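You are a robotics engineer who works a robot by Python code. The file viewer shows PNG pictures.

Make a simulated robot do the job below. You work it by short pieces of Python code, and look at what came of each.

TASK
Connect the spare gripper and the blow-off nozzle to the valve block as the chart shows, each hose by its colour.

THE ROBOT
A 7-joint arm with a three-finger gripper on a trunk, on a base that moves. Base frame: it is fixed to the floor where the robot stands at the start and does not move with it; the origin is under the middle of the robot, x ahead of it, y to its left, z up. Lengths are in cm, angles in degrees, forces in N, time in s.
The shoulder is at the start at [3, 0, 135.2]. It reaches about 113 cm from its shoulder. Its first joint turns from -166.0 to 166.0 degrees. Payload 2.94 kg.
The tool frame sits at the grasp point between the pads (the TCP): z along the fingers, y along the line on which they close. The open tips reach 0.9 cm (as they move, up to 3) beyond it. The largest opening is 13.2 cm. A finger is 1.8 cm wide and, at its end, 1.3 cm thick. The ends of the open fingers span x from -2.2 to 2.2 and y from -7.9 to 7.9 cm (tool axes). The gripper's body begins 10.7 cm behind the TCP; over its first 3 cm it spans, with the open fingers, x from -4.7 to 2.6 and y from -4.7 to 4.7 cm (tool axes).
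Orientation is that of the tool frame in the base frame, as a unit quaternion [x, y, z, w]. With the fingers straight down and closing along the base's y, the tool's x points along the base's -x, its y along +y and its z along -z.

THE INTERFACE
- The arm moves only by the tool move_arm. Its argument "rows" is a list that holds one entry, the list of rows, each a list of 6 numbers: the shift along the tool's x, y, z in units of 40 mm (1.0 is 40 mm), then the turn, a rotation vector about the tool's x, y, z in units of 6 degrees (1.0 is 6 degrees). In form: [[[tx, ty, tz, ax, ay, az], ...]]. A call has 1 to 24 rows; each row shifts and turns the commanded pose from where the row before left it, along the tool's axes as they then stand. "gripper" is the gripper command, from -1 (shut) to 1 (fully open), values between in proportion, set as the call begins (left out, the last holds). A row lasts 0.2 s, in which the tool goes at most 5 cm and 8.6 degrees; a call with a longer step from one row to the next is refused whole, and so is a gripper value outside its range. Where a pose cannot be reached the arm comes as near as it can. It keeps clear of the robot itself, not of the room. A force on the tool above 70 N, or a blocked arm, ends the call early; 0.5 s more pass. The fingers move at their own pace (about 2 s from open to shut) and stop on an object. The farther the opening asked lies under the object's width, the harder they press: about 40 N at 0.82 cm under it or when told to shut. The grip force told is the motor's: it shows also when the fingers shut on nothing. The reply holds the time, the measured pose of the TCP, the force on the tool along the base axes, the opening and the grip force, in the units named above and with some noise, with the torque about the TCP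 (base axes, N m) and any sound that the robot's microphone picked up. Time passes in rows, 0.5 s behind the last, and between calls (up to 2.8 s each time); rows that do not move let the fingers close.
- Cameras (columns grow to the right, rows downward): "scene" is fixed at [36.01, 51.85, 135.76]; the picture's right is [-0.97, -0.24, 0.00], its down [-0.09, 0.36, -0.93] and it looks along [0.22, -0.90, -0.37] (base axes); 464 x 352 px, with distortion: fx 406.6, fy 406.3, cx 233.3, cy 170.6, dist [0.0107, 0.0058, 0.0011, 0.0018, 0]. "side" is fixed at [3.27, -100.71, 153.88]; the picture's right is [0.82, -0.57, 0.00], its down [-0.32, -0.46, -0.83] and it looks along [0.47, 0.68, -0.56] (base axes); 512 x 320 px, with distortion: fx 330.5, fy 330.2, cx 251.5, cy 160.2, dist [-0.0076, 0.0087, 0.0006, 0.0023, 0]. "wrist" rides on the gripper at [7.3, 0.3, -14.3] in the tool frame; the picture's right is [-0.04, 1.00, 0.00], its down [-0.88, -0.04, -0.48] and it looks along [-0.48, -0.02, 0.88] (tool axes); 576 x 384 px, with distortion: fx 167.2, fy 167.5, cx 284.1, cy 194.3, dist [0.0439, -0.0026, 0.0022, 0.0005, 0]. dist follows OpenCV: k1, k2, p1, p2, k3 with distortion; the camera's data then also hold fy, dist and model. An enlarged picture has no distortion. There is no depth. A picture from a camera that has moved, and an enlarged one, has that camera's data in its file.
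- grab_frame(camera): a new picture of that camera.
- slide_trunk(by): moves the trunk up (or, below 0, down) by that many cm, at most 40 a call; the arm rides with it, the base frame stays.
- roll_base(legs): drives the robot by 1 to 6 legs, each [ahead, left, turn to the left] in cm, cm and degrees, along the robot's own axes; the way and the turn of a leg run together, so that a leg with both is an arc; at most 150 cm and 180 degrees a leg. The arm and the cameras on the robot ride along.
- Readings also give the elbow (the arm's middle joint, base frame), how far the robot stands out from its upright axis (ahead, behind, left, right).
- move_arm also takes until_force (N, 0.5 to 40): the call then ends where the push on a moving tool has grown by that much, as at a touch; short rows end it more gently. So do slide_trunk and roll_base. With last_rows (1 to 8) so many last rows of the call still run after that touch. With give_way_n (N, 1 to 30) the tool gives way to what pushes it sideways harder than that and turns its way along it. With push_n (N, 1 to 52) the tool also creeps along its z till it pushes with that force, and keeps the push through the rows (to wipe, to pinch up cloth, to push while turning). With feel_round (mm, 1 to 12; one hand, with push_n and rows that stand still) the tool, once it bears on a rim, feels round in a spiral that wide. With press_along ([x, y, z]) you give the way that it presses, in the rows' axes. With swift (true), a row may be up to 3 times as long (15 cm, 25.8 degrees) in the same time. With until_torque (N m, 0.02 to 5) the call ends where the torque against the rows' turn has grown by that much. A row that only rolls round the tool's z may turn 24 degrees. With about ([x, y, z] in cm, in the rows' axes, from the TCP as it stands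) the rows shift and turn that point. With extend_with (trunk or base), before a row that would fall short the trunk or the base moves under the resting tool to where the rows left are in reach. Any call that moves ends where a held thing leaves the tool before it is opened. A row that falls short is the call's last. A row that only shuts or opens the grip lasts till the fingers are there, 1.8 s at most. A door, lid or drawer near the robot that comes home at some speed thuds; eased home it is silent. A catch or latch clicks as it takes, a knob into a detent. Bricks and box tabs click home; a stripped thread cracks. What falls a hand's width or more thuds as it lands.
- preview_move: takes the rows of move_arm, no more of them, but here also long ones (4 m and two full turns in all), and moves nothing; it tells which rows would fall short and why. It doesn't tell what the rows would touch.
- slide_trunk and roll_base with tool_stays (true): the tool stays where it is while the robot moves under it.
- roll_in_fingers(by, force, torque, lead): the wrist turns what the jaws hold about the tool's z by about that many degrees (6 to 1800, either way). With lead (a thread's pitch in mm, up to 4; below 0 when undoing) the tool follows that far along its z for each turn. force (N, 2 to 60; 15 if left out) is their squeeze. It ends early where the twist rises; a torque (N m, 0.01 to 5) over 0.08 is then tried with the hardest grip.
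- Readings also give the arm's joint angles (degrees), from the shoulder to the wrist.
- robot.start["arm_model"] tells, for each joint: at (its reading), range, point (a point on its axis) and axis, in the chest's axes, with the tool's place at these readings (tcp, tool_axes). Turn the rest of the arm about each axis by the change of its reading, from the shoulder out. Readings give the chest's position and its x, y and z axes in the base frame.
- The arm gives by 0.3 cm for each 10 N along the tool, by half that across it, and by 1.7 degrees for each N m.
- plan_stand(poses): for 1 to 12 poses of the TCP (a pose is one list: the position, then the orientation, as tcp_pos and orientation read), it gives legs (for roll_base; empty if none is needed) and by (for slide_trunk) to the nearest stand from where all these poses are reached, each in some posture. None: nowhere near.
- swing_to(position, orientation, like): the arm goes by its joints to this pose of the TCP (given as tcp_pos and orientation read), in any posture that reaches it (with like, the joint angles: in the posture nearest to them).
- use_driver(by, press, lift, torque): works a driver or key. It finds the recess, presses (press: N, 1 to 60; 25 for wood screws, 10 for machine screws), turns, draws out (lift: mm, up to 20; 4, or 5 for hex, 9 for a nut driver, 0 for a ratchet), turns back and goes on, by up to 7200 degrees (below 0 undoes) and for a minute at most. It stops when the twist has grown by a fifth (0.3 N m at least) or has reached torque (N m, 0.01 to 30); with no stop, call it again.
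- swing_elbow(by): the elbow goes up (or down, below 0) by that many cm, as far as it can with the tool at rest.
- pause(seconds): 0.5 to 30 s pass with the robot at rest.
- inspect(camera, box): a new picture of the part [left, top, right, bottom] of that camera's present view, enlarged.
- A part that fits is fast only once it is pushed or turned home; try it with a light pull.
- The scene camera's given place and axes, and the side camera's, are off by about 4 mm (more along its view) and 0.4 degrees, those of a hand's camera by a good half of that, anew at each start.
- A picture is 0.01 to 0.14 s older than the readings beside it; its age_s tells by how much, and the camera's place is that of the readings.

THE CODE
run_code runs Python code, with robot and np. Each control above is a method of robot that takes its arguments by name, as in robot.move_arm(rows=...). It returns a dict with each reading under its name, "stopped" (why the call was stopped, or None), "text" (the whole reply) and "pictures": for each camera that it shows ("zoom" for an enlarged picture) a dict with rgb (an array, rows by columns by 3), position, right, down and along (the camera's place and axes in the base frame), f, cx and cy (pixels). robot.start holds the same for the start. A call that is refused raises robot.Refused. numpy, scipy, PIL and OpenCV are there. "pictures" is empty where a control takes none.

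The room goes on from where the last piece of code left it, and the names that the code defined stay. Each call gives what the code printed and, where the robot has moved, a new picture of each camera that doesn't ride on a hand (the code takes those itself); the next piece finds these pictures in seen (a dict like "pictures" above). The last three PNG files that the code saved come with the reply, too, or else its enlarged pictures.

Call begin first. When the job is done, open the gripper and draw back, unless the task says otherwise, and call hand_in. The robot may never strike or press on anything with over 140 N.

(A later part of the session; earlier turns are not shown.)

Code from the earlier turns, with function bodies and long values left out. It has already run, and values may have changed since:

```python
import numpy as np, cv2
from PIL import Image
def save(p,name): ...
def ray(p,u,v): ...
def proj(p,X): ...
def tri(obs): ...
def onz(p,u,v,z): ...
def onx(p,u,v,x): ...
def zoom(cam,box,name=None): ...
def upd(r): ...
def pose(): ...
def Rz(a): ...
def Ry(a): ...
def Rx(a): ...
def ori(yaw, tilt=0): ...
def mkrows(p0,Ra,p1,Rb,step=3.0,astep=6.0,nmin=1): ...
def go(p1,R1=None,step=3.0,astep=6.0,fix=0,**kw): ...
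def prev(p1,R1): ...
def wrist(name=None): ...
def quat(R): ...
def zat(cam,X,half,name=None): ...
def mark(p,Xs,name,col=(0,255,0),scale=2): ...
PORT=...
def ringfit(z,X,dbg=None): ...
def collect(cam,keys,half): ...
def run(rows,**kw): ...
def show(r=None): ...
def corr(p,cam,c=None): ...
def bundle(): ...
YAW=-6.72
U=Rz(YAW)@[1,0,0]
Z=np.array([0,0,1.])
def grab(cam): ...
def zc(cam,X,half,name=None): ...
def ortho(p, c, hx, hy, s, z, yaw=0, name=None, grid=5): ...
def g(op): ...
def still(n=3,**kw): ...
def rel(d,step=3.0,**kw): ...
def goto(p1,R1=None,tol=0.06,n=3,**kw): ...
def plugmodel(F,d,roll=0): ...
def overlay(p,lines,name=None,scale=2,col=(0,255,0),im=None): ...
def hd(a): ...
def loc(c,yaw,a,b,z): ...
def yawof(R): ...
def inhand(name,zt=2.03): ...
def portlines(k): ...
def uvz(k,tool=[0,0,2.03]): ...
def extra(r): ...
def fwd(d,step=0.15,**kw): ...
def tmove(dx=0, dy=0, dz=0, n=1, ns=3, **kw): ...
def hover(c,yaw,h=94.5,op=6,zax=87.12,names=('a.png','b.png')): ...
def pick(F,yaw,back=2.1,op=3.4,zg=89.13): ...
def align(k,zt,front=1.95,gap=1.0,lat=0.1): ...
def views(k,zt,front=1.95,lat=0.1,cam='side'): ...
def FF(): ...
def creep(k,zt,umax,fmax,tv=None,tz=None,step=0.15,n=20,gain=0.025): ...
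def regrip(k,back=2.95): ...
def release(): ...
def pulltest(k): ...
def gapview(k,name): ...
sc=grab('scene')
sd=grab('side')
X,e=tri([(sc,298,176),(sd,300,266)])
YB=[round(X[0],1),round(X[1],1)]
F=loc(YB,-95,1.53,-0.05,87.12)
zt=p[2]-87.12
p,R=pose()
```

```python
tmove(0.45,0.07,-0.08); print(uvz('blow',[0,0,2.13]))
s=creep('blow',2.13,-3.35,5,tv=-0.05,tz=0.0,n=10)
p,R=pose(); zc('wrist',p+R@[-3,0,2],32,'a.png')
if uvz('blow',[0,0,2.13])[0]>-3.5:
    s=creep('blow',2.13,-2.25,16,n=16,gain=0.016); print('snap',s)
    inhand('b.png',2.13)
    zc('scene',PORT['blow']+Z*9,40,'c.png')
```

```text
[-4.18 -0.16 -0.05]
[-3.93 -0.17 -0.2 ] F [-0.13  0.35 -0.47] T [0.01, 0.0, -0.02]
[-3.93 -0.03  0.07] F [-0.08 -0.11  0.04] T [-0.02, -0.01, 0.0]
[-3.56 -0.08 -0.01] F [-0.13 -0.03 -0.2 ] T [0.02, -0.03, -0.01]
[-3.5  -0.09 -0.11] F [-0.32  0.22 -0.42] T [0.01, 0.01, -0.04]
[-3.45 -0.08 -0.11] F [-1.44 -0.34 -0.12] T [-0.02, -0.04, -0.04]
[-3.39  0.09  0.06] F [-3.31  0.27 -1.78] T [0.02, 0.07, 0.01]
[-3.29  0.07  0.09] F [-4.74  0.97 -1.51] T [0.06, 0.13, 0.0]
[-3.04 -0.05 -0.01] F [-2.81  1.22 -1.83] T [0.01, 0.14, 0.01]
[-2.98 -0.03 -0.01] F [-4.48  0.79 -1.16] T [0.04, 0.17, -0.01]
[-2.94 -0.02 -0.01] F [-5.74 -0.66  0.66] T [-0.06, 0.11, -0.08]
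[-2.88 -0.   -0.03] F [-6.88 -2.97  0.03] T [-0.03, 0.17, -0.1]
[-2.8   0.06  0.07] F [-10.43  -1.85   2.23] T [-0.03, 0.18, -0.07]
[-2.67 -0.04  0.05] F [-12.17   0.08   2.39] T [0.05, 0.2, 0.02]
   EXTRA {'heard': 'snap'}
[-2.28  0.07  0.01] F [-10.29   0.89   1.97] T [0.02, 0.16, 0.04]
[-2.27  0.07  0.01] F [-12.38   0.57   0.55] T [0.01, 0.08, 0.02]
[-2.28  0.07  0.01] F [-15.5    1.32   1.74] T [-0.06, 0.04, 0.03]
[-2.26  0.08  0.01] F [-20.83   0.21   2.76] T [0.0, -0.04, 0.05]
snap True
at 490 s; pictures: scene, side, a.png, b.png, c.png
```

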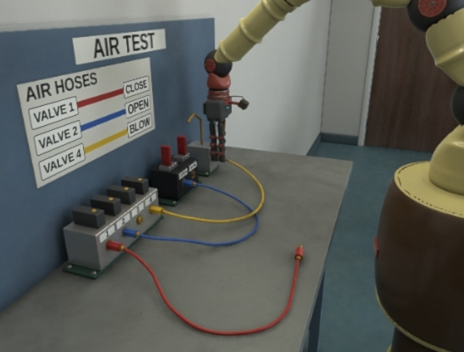

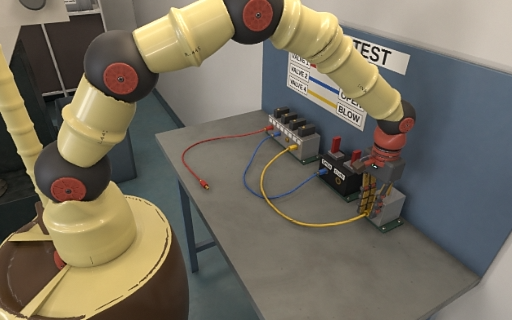

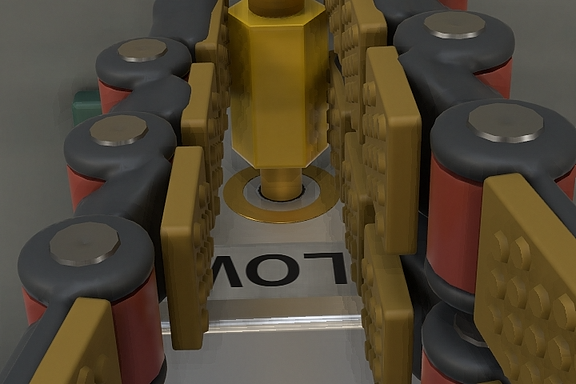

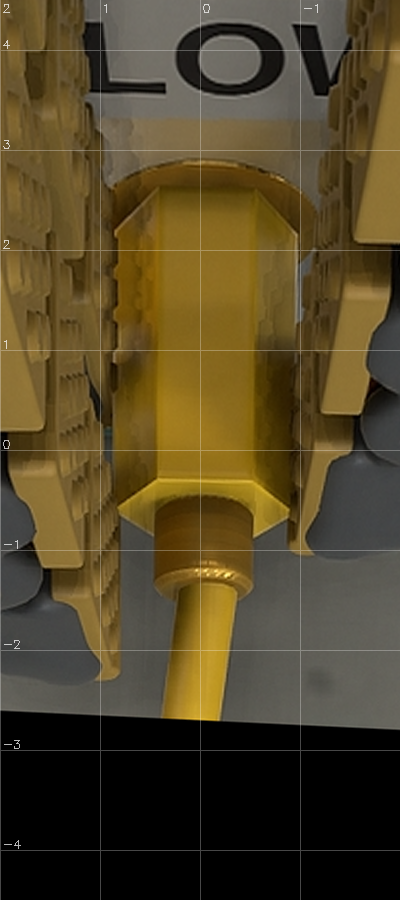

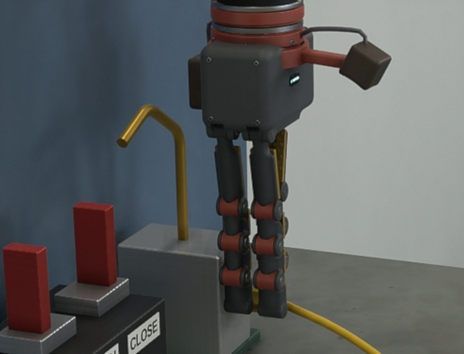

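```python
tmove(-0.15,0,0)
regrip('blow',2.75)
creep('blow',1.95,-2.35,16,n=10,gain=0.012)
pulltest('blow')
still(1,gripper=g(3.2)); still(2)
tmove(-0.5,0,0,ns=0); tmove(0,0,3.2,n=3); gapview('blow','c.png')
tmove(-8,0,6,n=4); show()
```

```text
regrip [-2.83 -0.03  0.1 ] [-0.02 -0.12  0.25]
gripped [-2.86 -0.03  0.1 ] [-0.15  0.15  0.16] 1.81
[-2.85 -0.04  0.11] F [-5.2   0.9   1.34] T [0.0, 0.06, 0.04]
[-2.86 -0.03  0.12] F [-8.71  0.22  1.52] T [0.01, 0.12, 0.0]
[-2.83 -0.02  0.13] F [-11.7   -1.31   1.8 ] T [-0.04, 0.16, -0.07]
[-2.82 -0.02  0.14] F [-14.61  -0.24   0.97] T [-0.03, 0.23, -0.02]
[-2.82 -0.02  0.14] F [-16.91  -1.28   1.28] T [0.05, 0.24, 0.01]
relaxed [-2.82 -0.02  0.11] [-5.76 -2.19 -0.62]
pull [-2.82 -0.01  0.1 ] [-2.58 -1.46 -1.58]
pull [-2.83 -0.03  0.1 ] [-1.23 -0.67 -3.39]
pull [-2.83 -0.02  0.09] [ 1.12 -1.6  -3.62]
pull [-2.83 -0.02  0.09] [ 1.54 -2.39  0.04]
pull [-2.83 -0.02  0.09] [ 3.71 -1.99  0.18]
pull [-2.83 -0.02  0.09] [ 5.72 -0.83 -0.85]
[ 3.52  0.68 -0.19]
t 515.5 p [ 58.99 -63.01 102.23] yaw -6.9 z [0.032, 0.002, -0.999] F [-0.18, 0.18, 0.33] T [-0.01, 0.02, -0.02] op 3.16 gf 0.1 J [24, 14, 28, 89, 1, 47, -17] stop None
at 515 s; pictures: scene, side, a.png, b.png, c.png
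```

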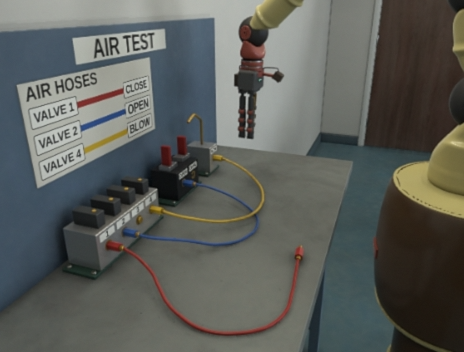

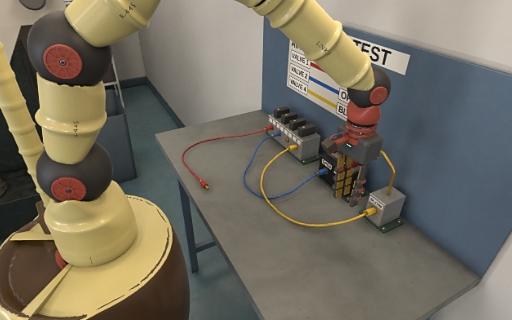

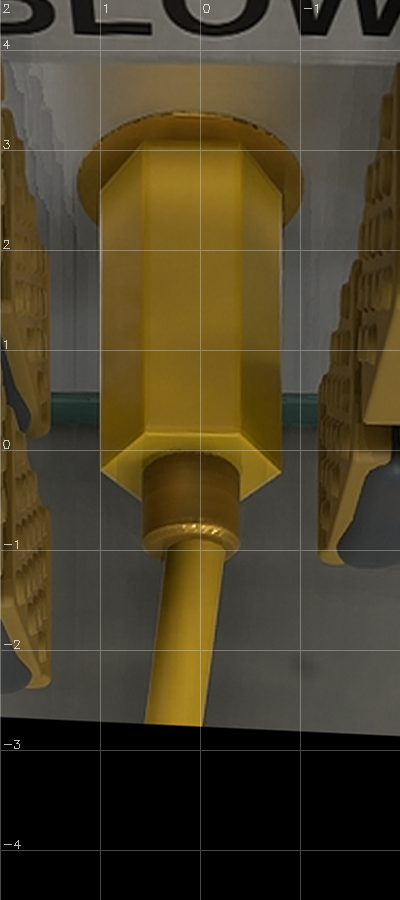

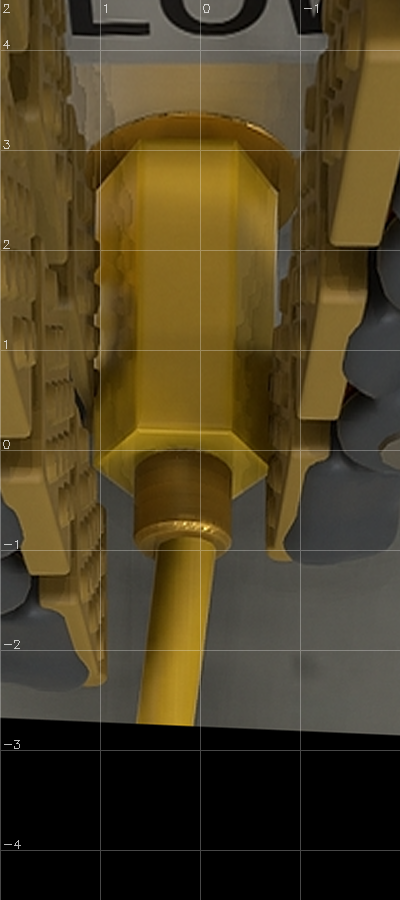

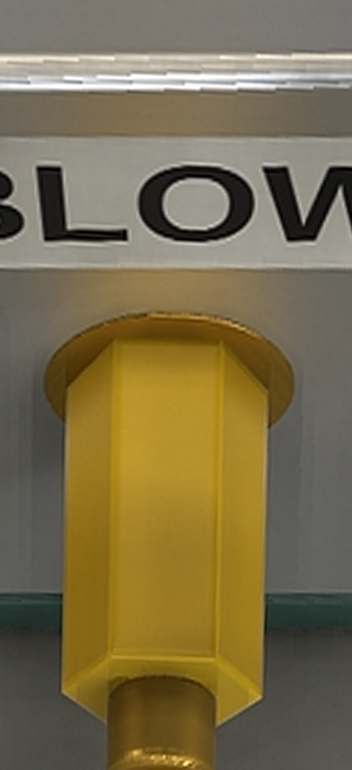

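```python
go([48,-40,104],ori(-50),astep=8); go([40,-21,100],ori(-90),astep=8)
zr=hover([39.5,-23.0],-90,names=('c.png','a.png'))
F=loc([39.5,-23.0],-90,1.13,0.18,87.12)
pick(F,-90.4,back=2.55);
```

```text
t 522.6 p [ 39.49 -20.98  94.46] yaw -90.2 z [0.003, 0.003, -1.0] F [-0.1, -0.21, -0.51] T [-0.01, 0.0, -0.02] op 5.96 gf 0.0 J [-29, -3, 40, 114, 0, 29, 120] stop None
t 530.0 p [ 39.58 -21.6   89.15] yaw -90.2 z [-0.006, -0.006, -1.0] F [-0.29, -0.19, 0.28] T [0.02, -0.02, -0.02] op 3.36 gf 0.1 J [-28, 2, 43, 112, 0, 23, 120] stop None
at 530 s; pictures: scene, side, a.png, c.png, b.png
```

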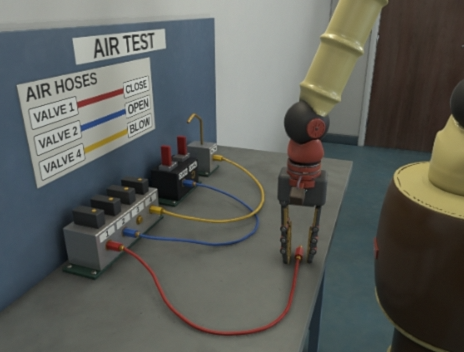

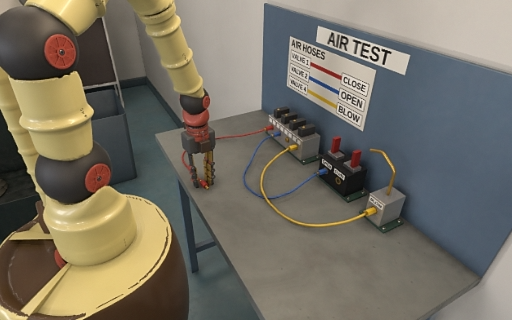

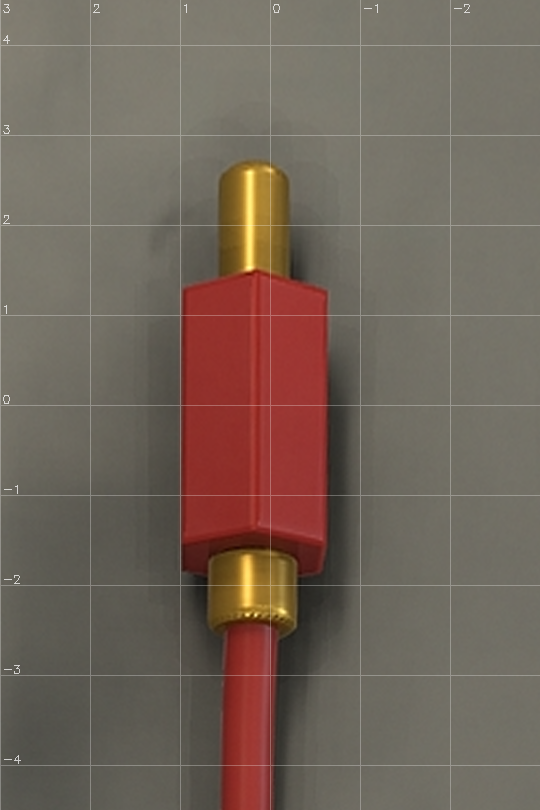

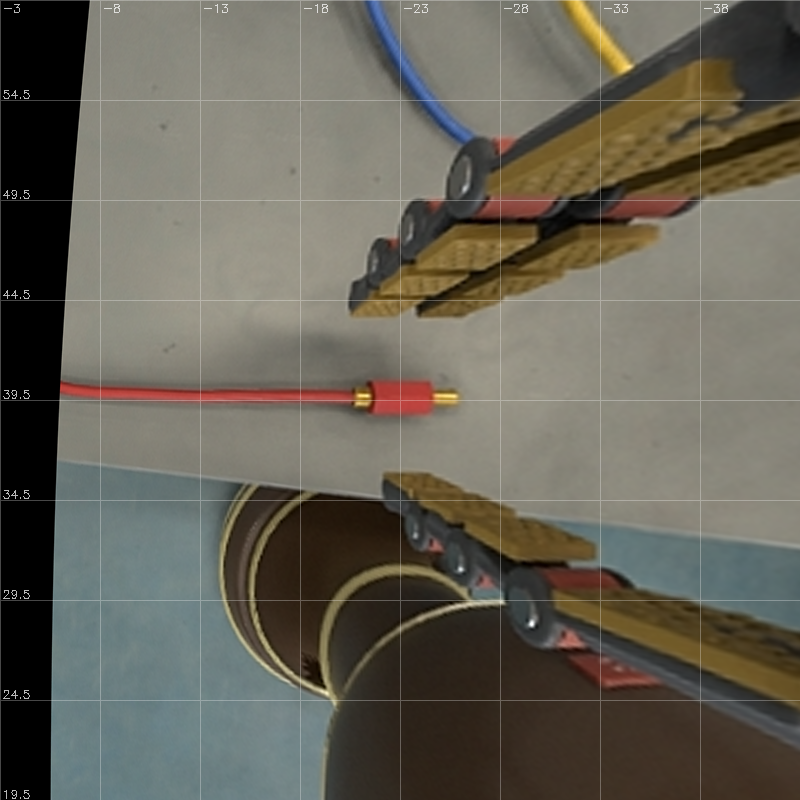

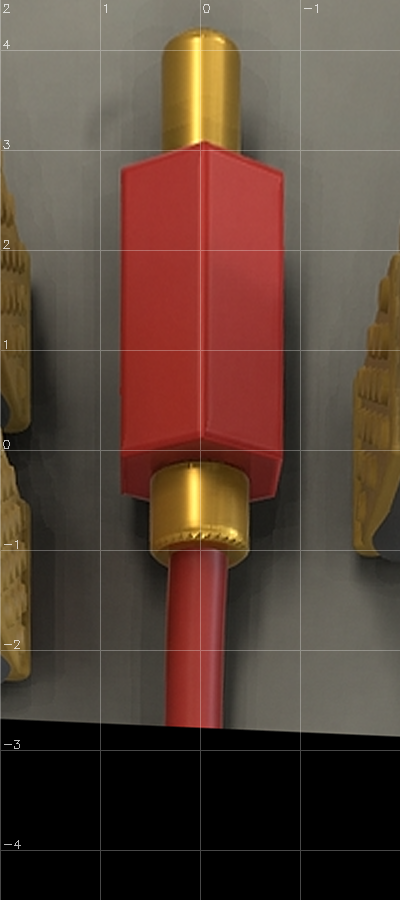

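```python
still(1,gripper=g(0.6)); still(2); show()
p,R=pose(); zt=p[2]-87.12; print(zt)
go(p+[0,0,4],step=1.5)
go([42,-33,100],ori(-75),step=2,astep=6)
go([50,-46,101],ori(-35),step=2,astep=6)
go(PORT['close']-U*10+Z*5,ori(YAW),step=2,astep=6)
align('close',zt,front=2.52,lat=0.05); views('close',zt,front=2.52,lat=0.05,cam='scene')
```

```text
t 531.7 p [ 39.6  -21.56  89.12] yaw -90.6 z [-0.007, -0.007, -1.0] F [-0.06, -0.2, -0.25] T [-0.01, 0.01, 0.0] op 1.8 gf 40.5 J [-28, 2, 43, 112, 0, 23, 120] stop None
2.0
t 543.6 p [ 67.03 -49.02  93.17] yaw -6.7 z [0.0, 0.0, -1.0] F [-0.2, 0.38, -0.18] T [-0.04, -0.02, -0.03] op 1.8 gf 39.9 J [8, 26, 30, 81, 0, 44, -1] stop None
[-5.34 -0.13 -0.06]
at 544 s; pictures: scene, side, a.png, b.png, c.png
```

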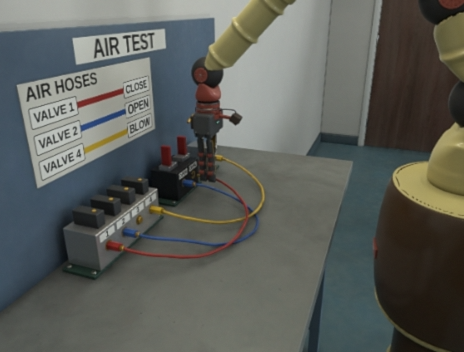

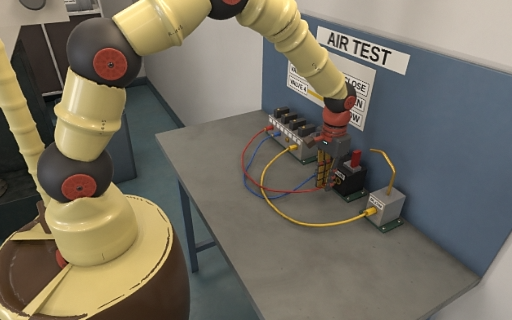

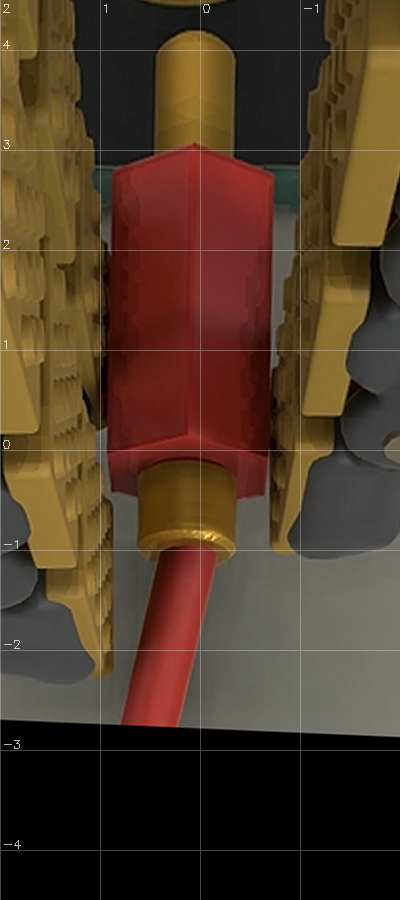

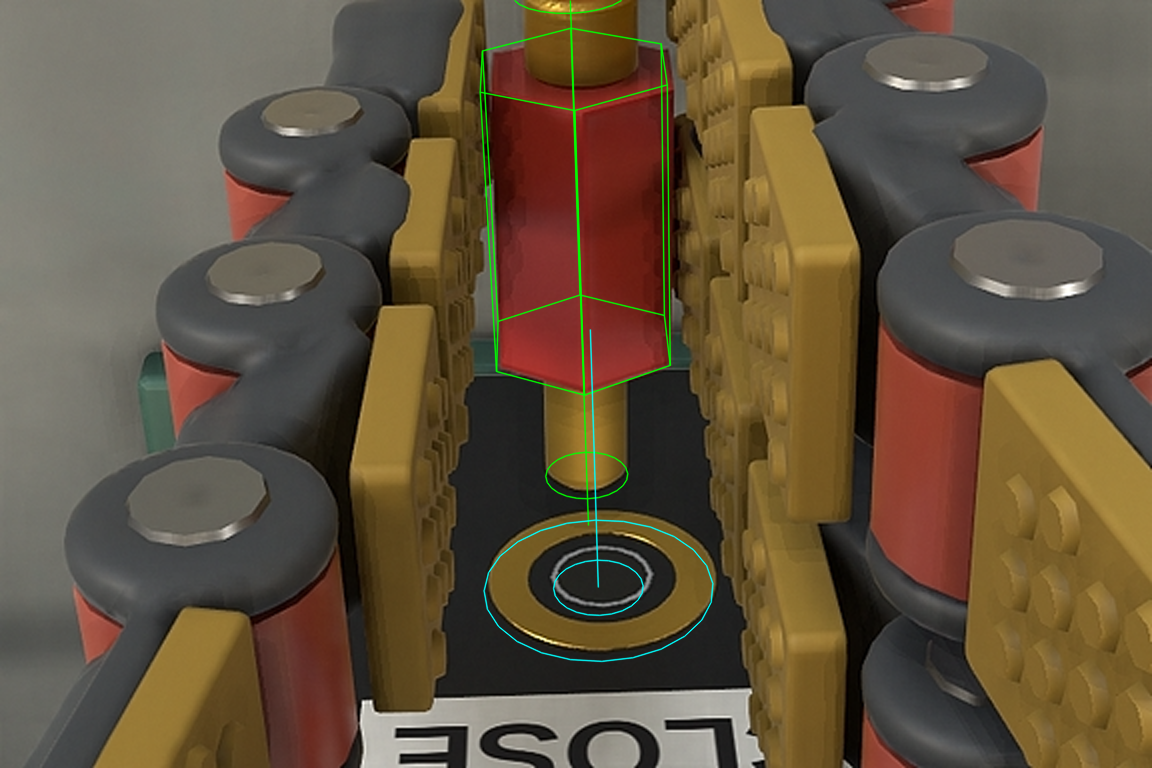

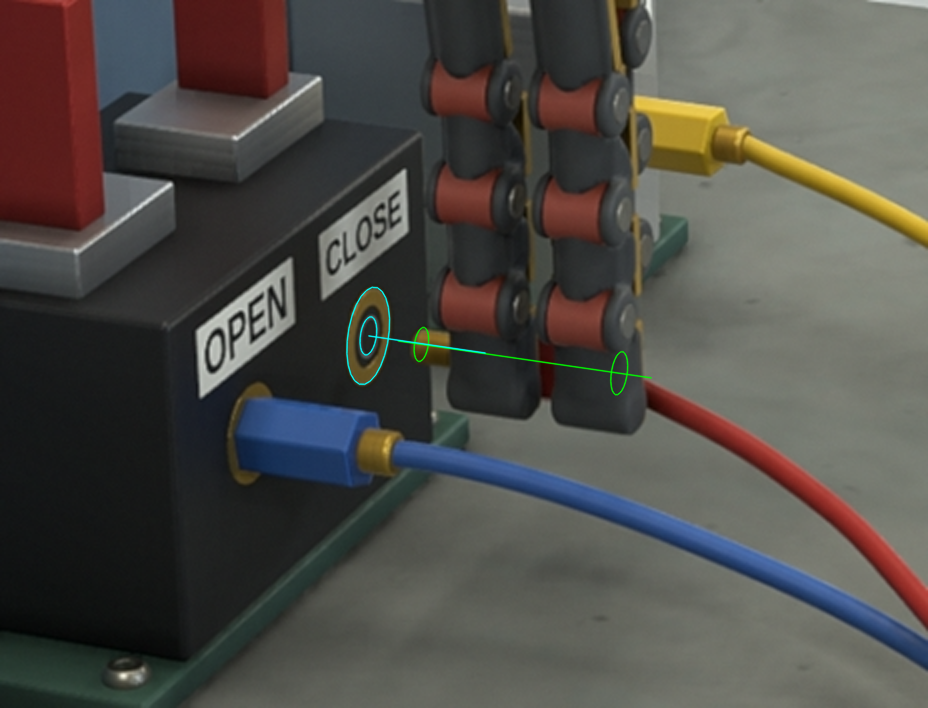

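```python
tmove(0.7,0.12,0.03); print(uvz('close',[0,0,2.0]))
s=creep('close',2.0,-3.65,5,tv=0.0,tz=0.0,n=12)
p,R=pose(); zc('wrist',p+R@[-3,0,2],32,'a.png')
if uvz('close',[0,0,2.0])[0]>-3.8:
    s=creep('close',2.0,-2.25,17,n=18,gain=0.016); print('snap',s)
    inhand('b.png',2.0)
```

```text
[-4.52 -0.04 -0.12]
[-4.36  0.01  0.  ] F [ 0.15  0.21 -0.34] T [-0.04, -0.01, -0.05]
[-4.25 -0.16 -0.01] F [-0.08  0.43 -0.17] T [0.02, -0.02, 0.02]
[-4.03  0.05 -0.07] F [ 0.13 -0.05  0.07] T [0.0, 0.02, -0.01]
[-3.95  0.04  0.  ] F [-0.9  -0.16  0.26] T [0.0, 0.01, -0.05]
[-3.7  -0.06 -0.01] F [-0.95 -0.9   0.66] T [-0.04, -0.01, -0.02]
[-3.51 -0.02  0.01] F [-2.9  -1.31  1.77] T [-0.01, -0.04, -0.05]
[-3.39  0.08 -0.04] F [-4.92 -0.15  2.61] T [0.03, 0.01, -0.07]
[-3.29  0.03 -0.02] F [-2.97  0.22  0.76] T [-0.01, 0.03, 0.0]
[-3.26 -0.01 -0.14] F [-3.18  0.18  0.85] T [0.01, 0.02, -0.02]
[-3.22 -0.01 -0.14] F [-5.5   0.56  1.55] T [0.01, 0.05, -0.01]
[-3.23  0.02 -0.01] F [-7.47 -0.33  2.3 ] T [-0.01, 0.03, -0.03]
[-3.13  0.01 -0.1 ] F [-9.33  1.33  2.26] T [0.05, 0.06, 0.04]
[-3.08  0.02  0.08] F [-12.34  -0.02   1.14] T [0.02, 0.23, -0.01]
[-3.05  0.02  0.09] F [-13.68  -0.17   1.06] T [0.03, 0.2, -0.06]
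   EXTRA {'heard': 'snap'}
[-2.65 -0.02  0.04] F [-10.93  -0.26   0.43] T [0.05, 0.16, 0.0]
[-2.65 -0.02  0.05] F [-13.39  -0.3    1.75] T [0.02, 0.2, 0.0]
[-2.64 -0.01  0.04] F [-16.36  -0.91   2.69] T [-0.02, 0.23, -0.01]
[-2.63 -0.02  0.01] F [-18.99  -0.4    3.36] T [0.04, 0.29, 0.04]
snap True
at 561 s; pictures: scene, side, a.png, b.png
```

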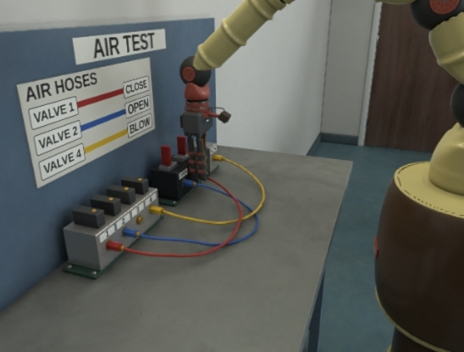

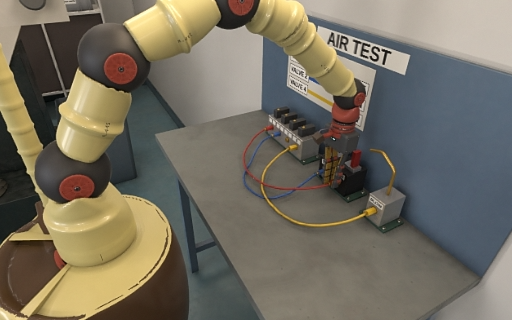

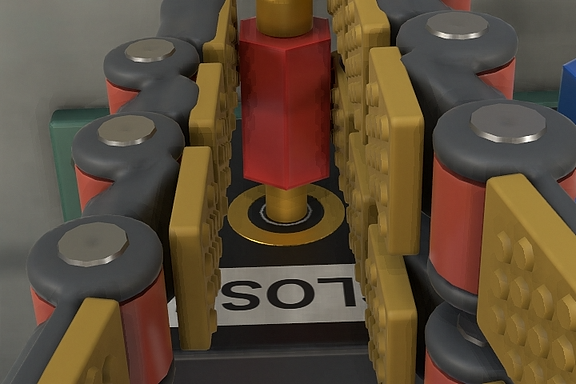

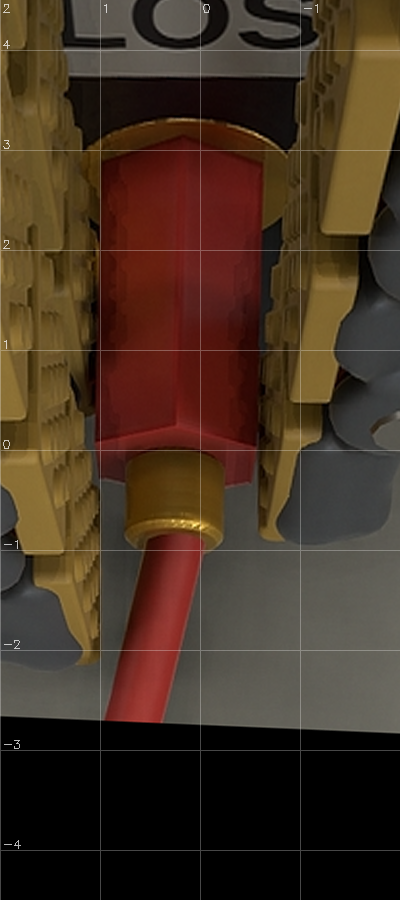

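```python
pulltest('close')
still(1,gripper=g(3.2)); still(2)
tmove(-0.5,0,0,ns=0); tmove(0,0,4.5,n=3)
ims={}
for k in('blow','close','open','v4','v2','v1'):
    go(PORT[k]-U*4.2+Z*7,ori(YAW),step=2,until_force=None) if False else go(PORT[k]-U*4.2+Z*7,ori(YAW),step=2)
    still(2); ims[k]=gapview(k,None)
show()
Image.fromarray(np.hstack([ims[k] for k in('v1','v2','v4')])).save('a.png')
Image.fromarray(np.hstack([ims[k] for k in('open','close','blow')])).save('c.png')
```

```text
relaxed [-2.63 -0.02  0.04] [-7.44  1.8  -1.7 ]
pull [-2.52 -0.07  0.04] [-2.7   1.37 -3.92]
pull [-2.52 -0.07  0.04] [-2.24  1.37 -4.18]
pull [-2.53 -0.07  0.05] [-1.25  2.62 -5.56]
pull [-2.52 -0.07  0.05] [ 2.23  1.57 -6.11]
pull [-2.52 -0.08  0.07] [ 4.58  1.98 -6.34]
[ 1.21  0.91 -6.35]
t 587.6 p [ 72.79 -10.08  98.13] yaw -6.9 z [0.002, -0.004, -1.0] F [-0.31, -0.02, -0.02] T [0.01, -0.01, 0.0] op 3.24 gf 0.1 J [-24, 40, 19, 60, 0, 60, 31] stop None
at 588 s; pictures: scene, side, b.png, a.png, c.png
```

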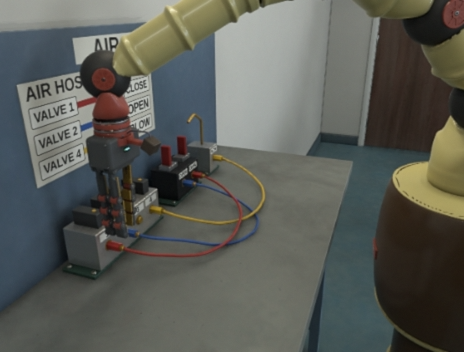

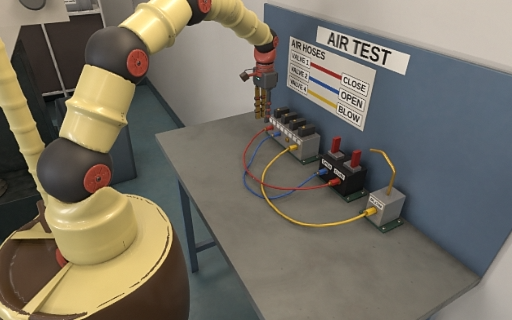

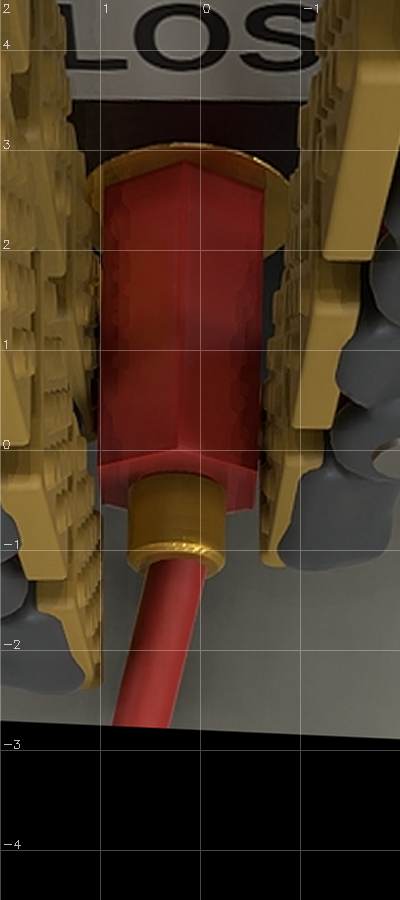

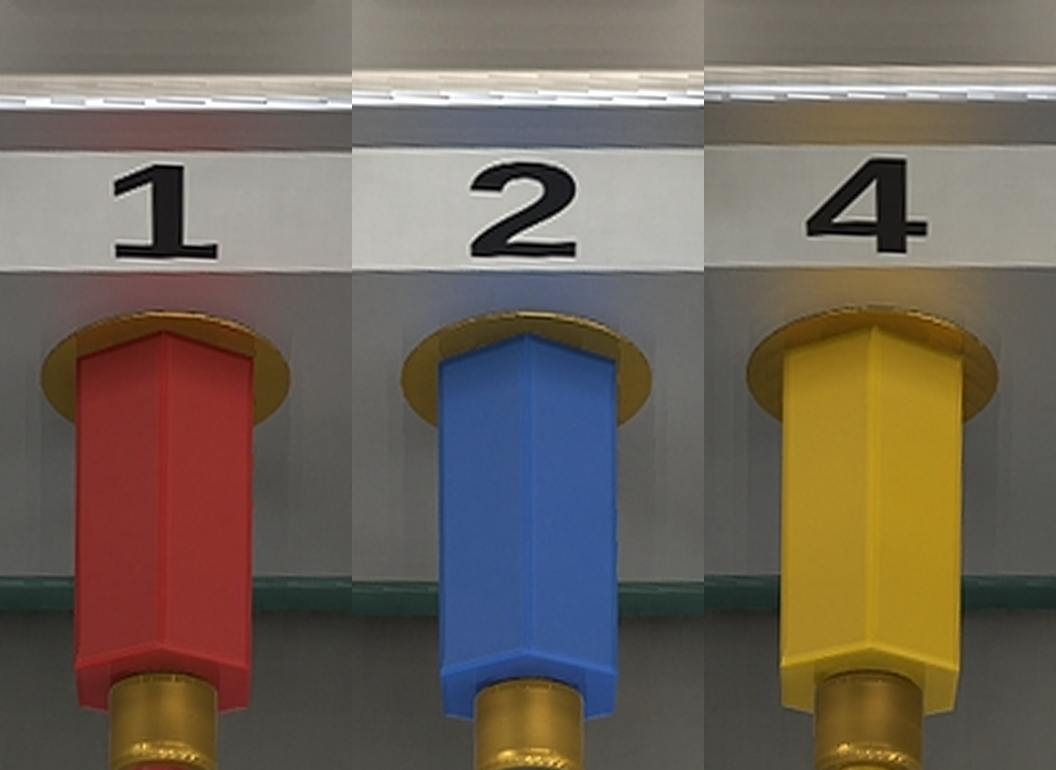

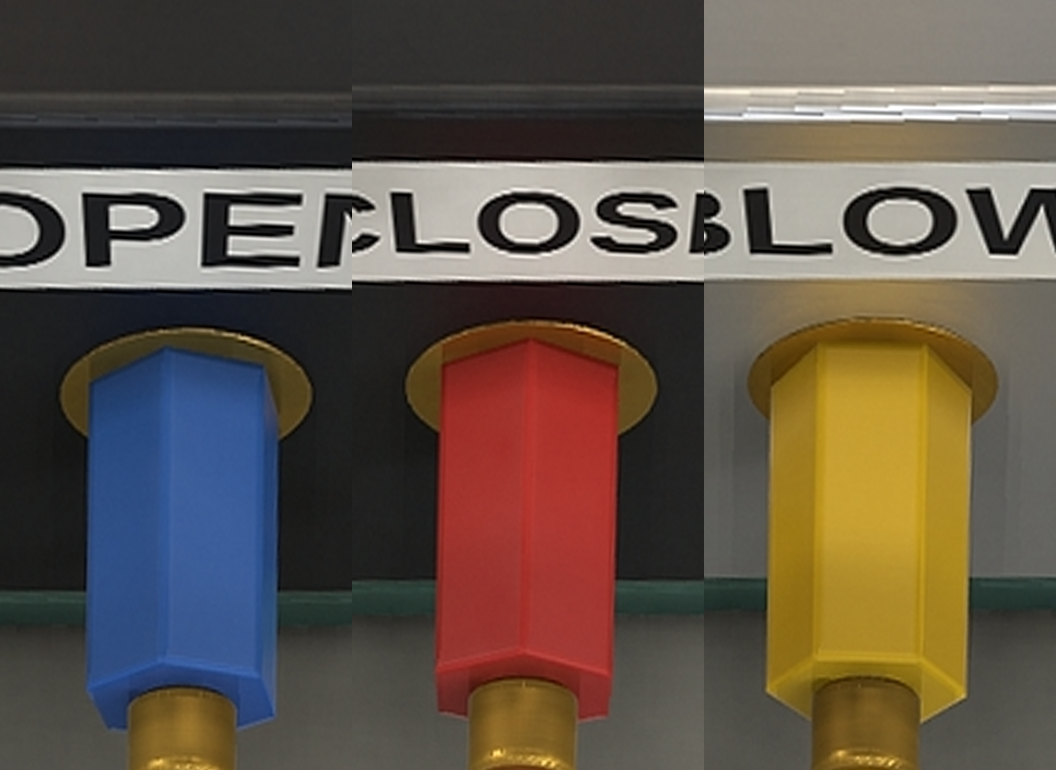

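```python
go([62,-14,108],ori(YAW))
go([44,-32,118],ori(YAW),gripper=1)
r=upd(robot.pause(seconds=4)); show(); extra(r)
zoom('side',[235,95,415,240],'a.png'); zoom('scene',[50,110,280,285],'b.png'); wrist('c.png');
```

```text
t 596.3 p [ 43.57 -32.32 118.17] yaw -6.8 z [-0.006, 0.006, -1.0] F [0.06, 0.1, 0.13] T [0.01, 0.0, 0.01] op 13.19 gf 0.0 J [-11, -16, 24, 110, 0, 63, 18] stop None
at 596 s; pictures: scene, side, a.png, b.png, c.png
```

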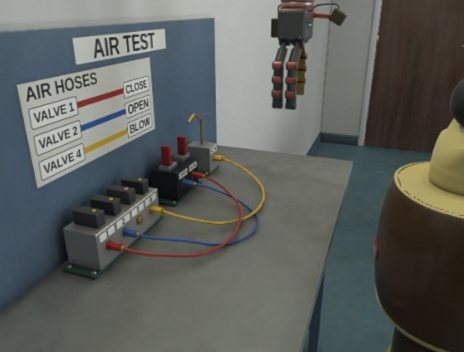

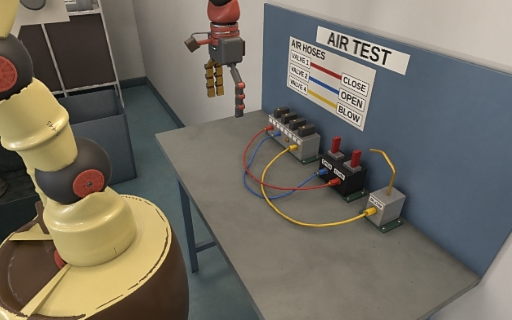

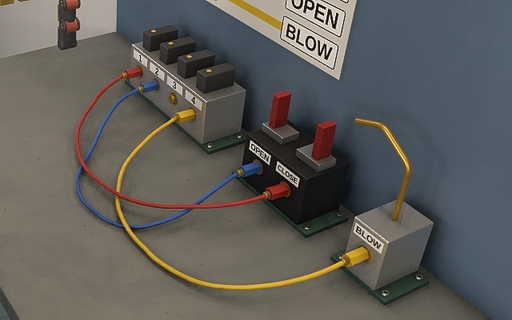

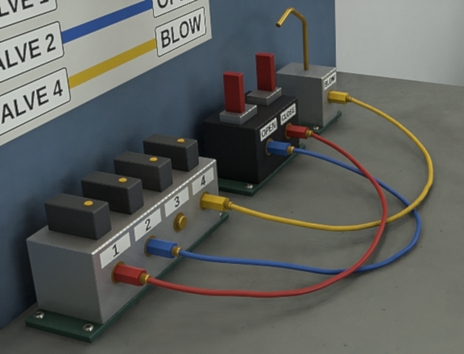

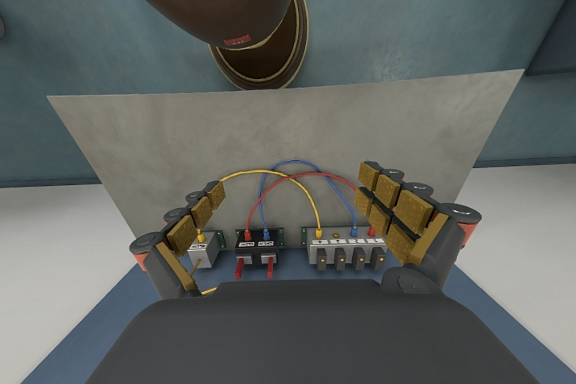

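Request:
hand_in()

```text
Handed in.
```

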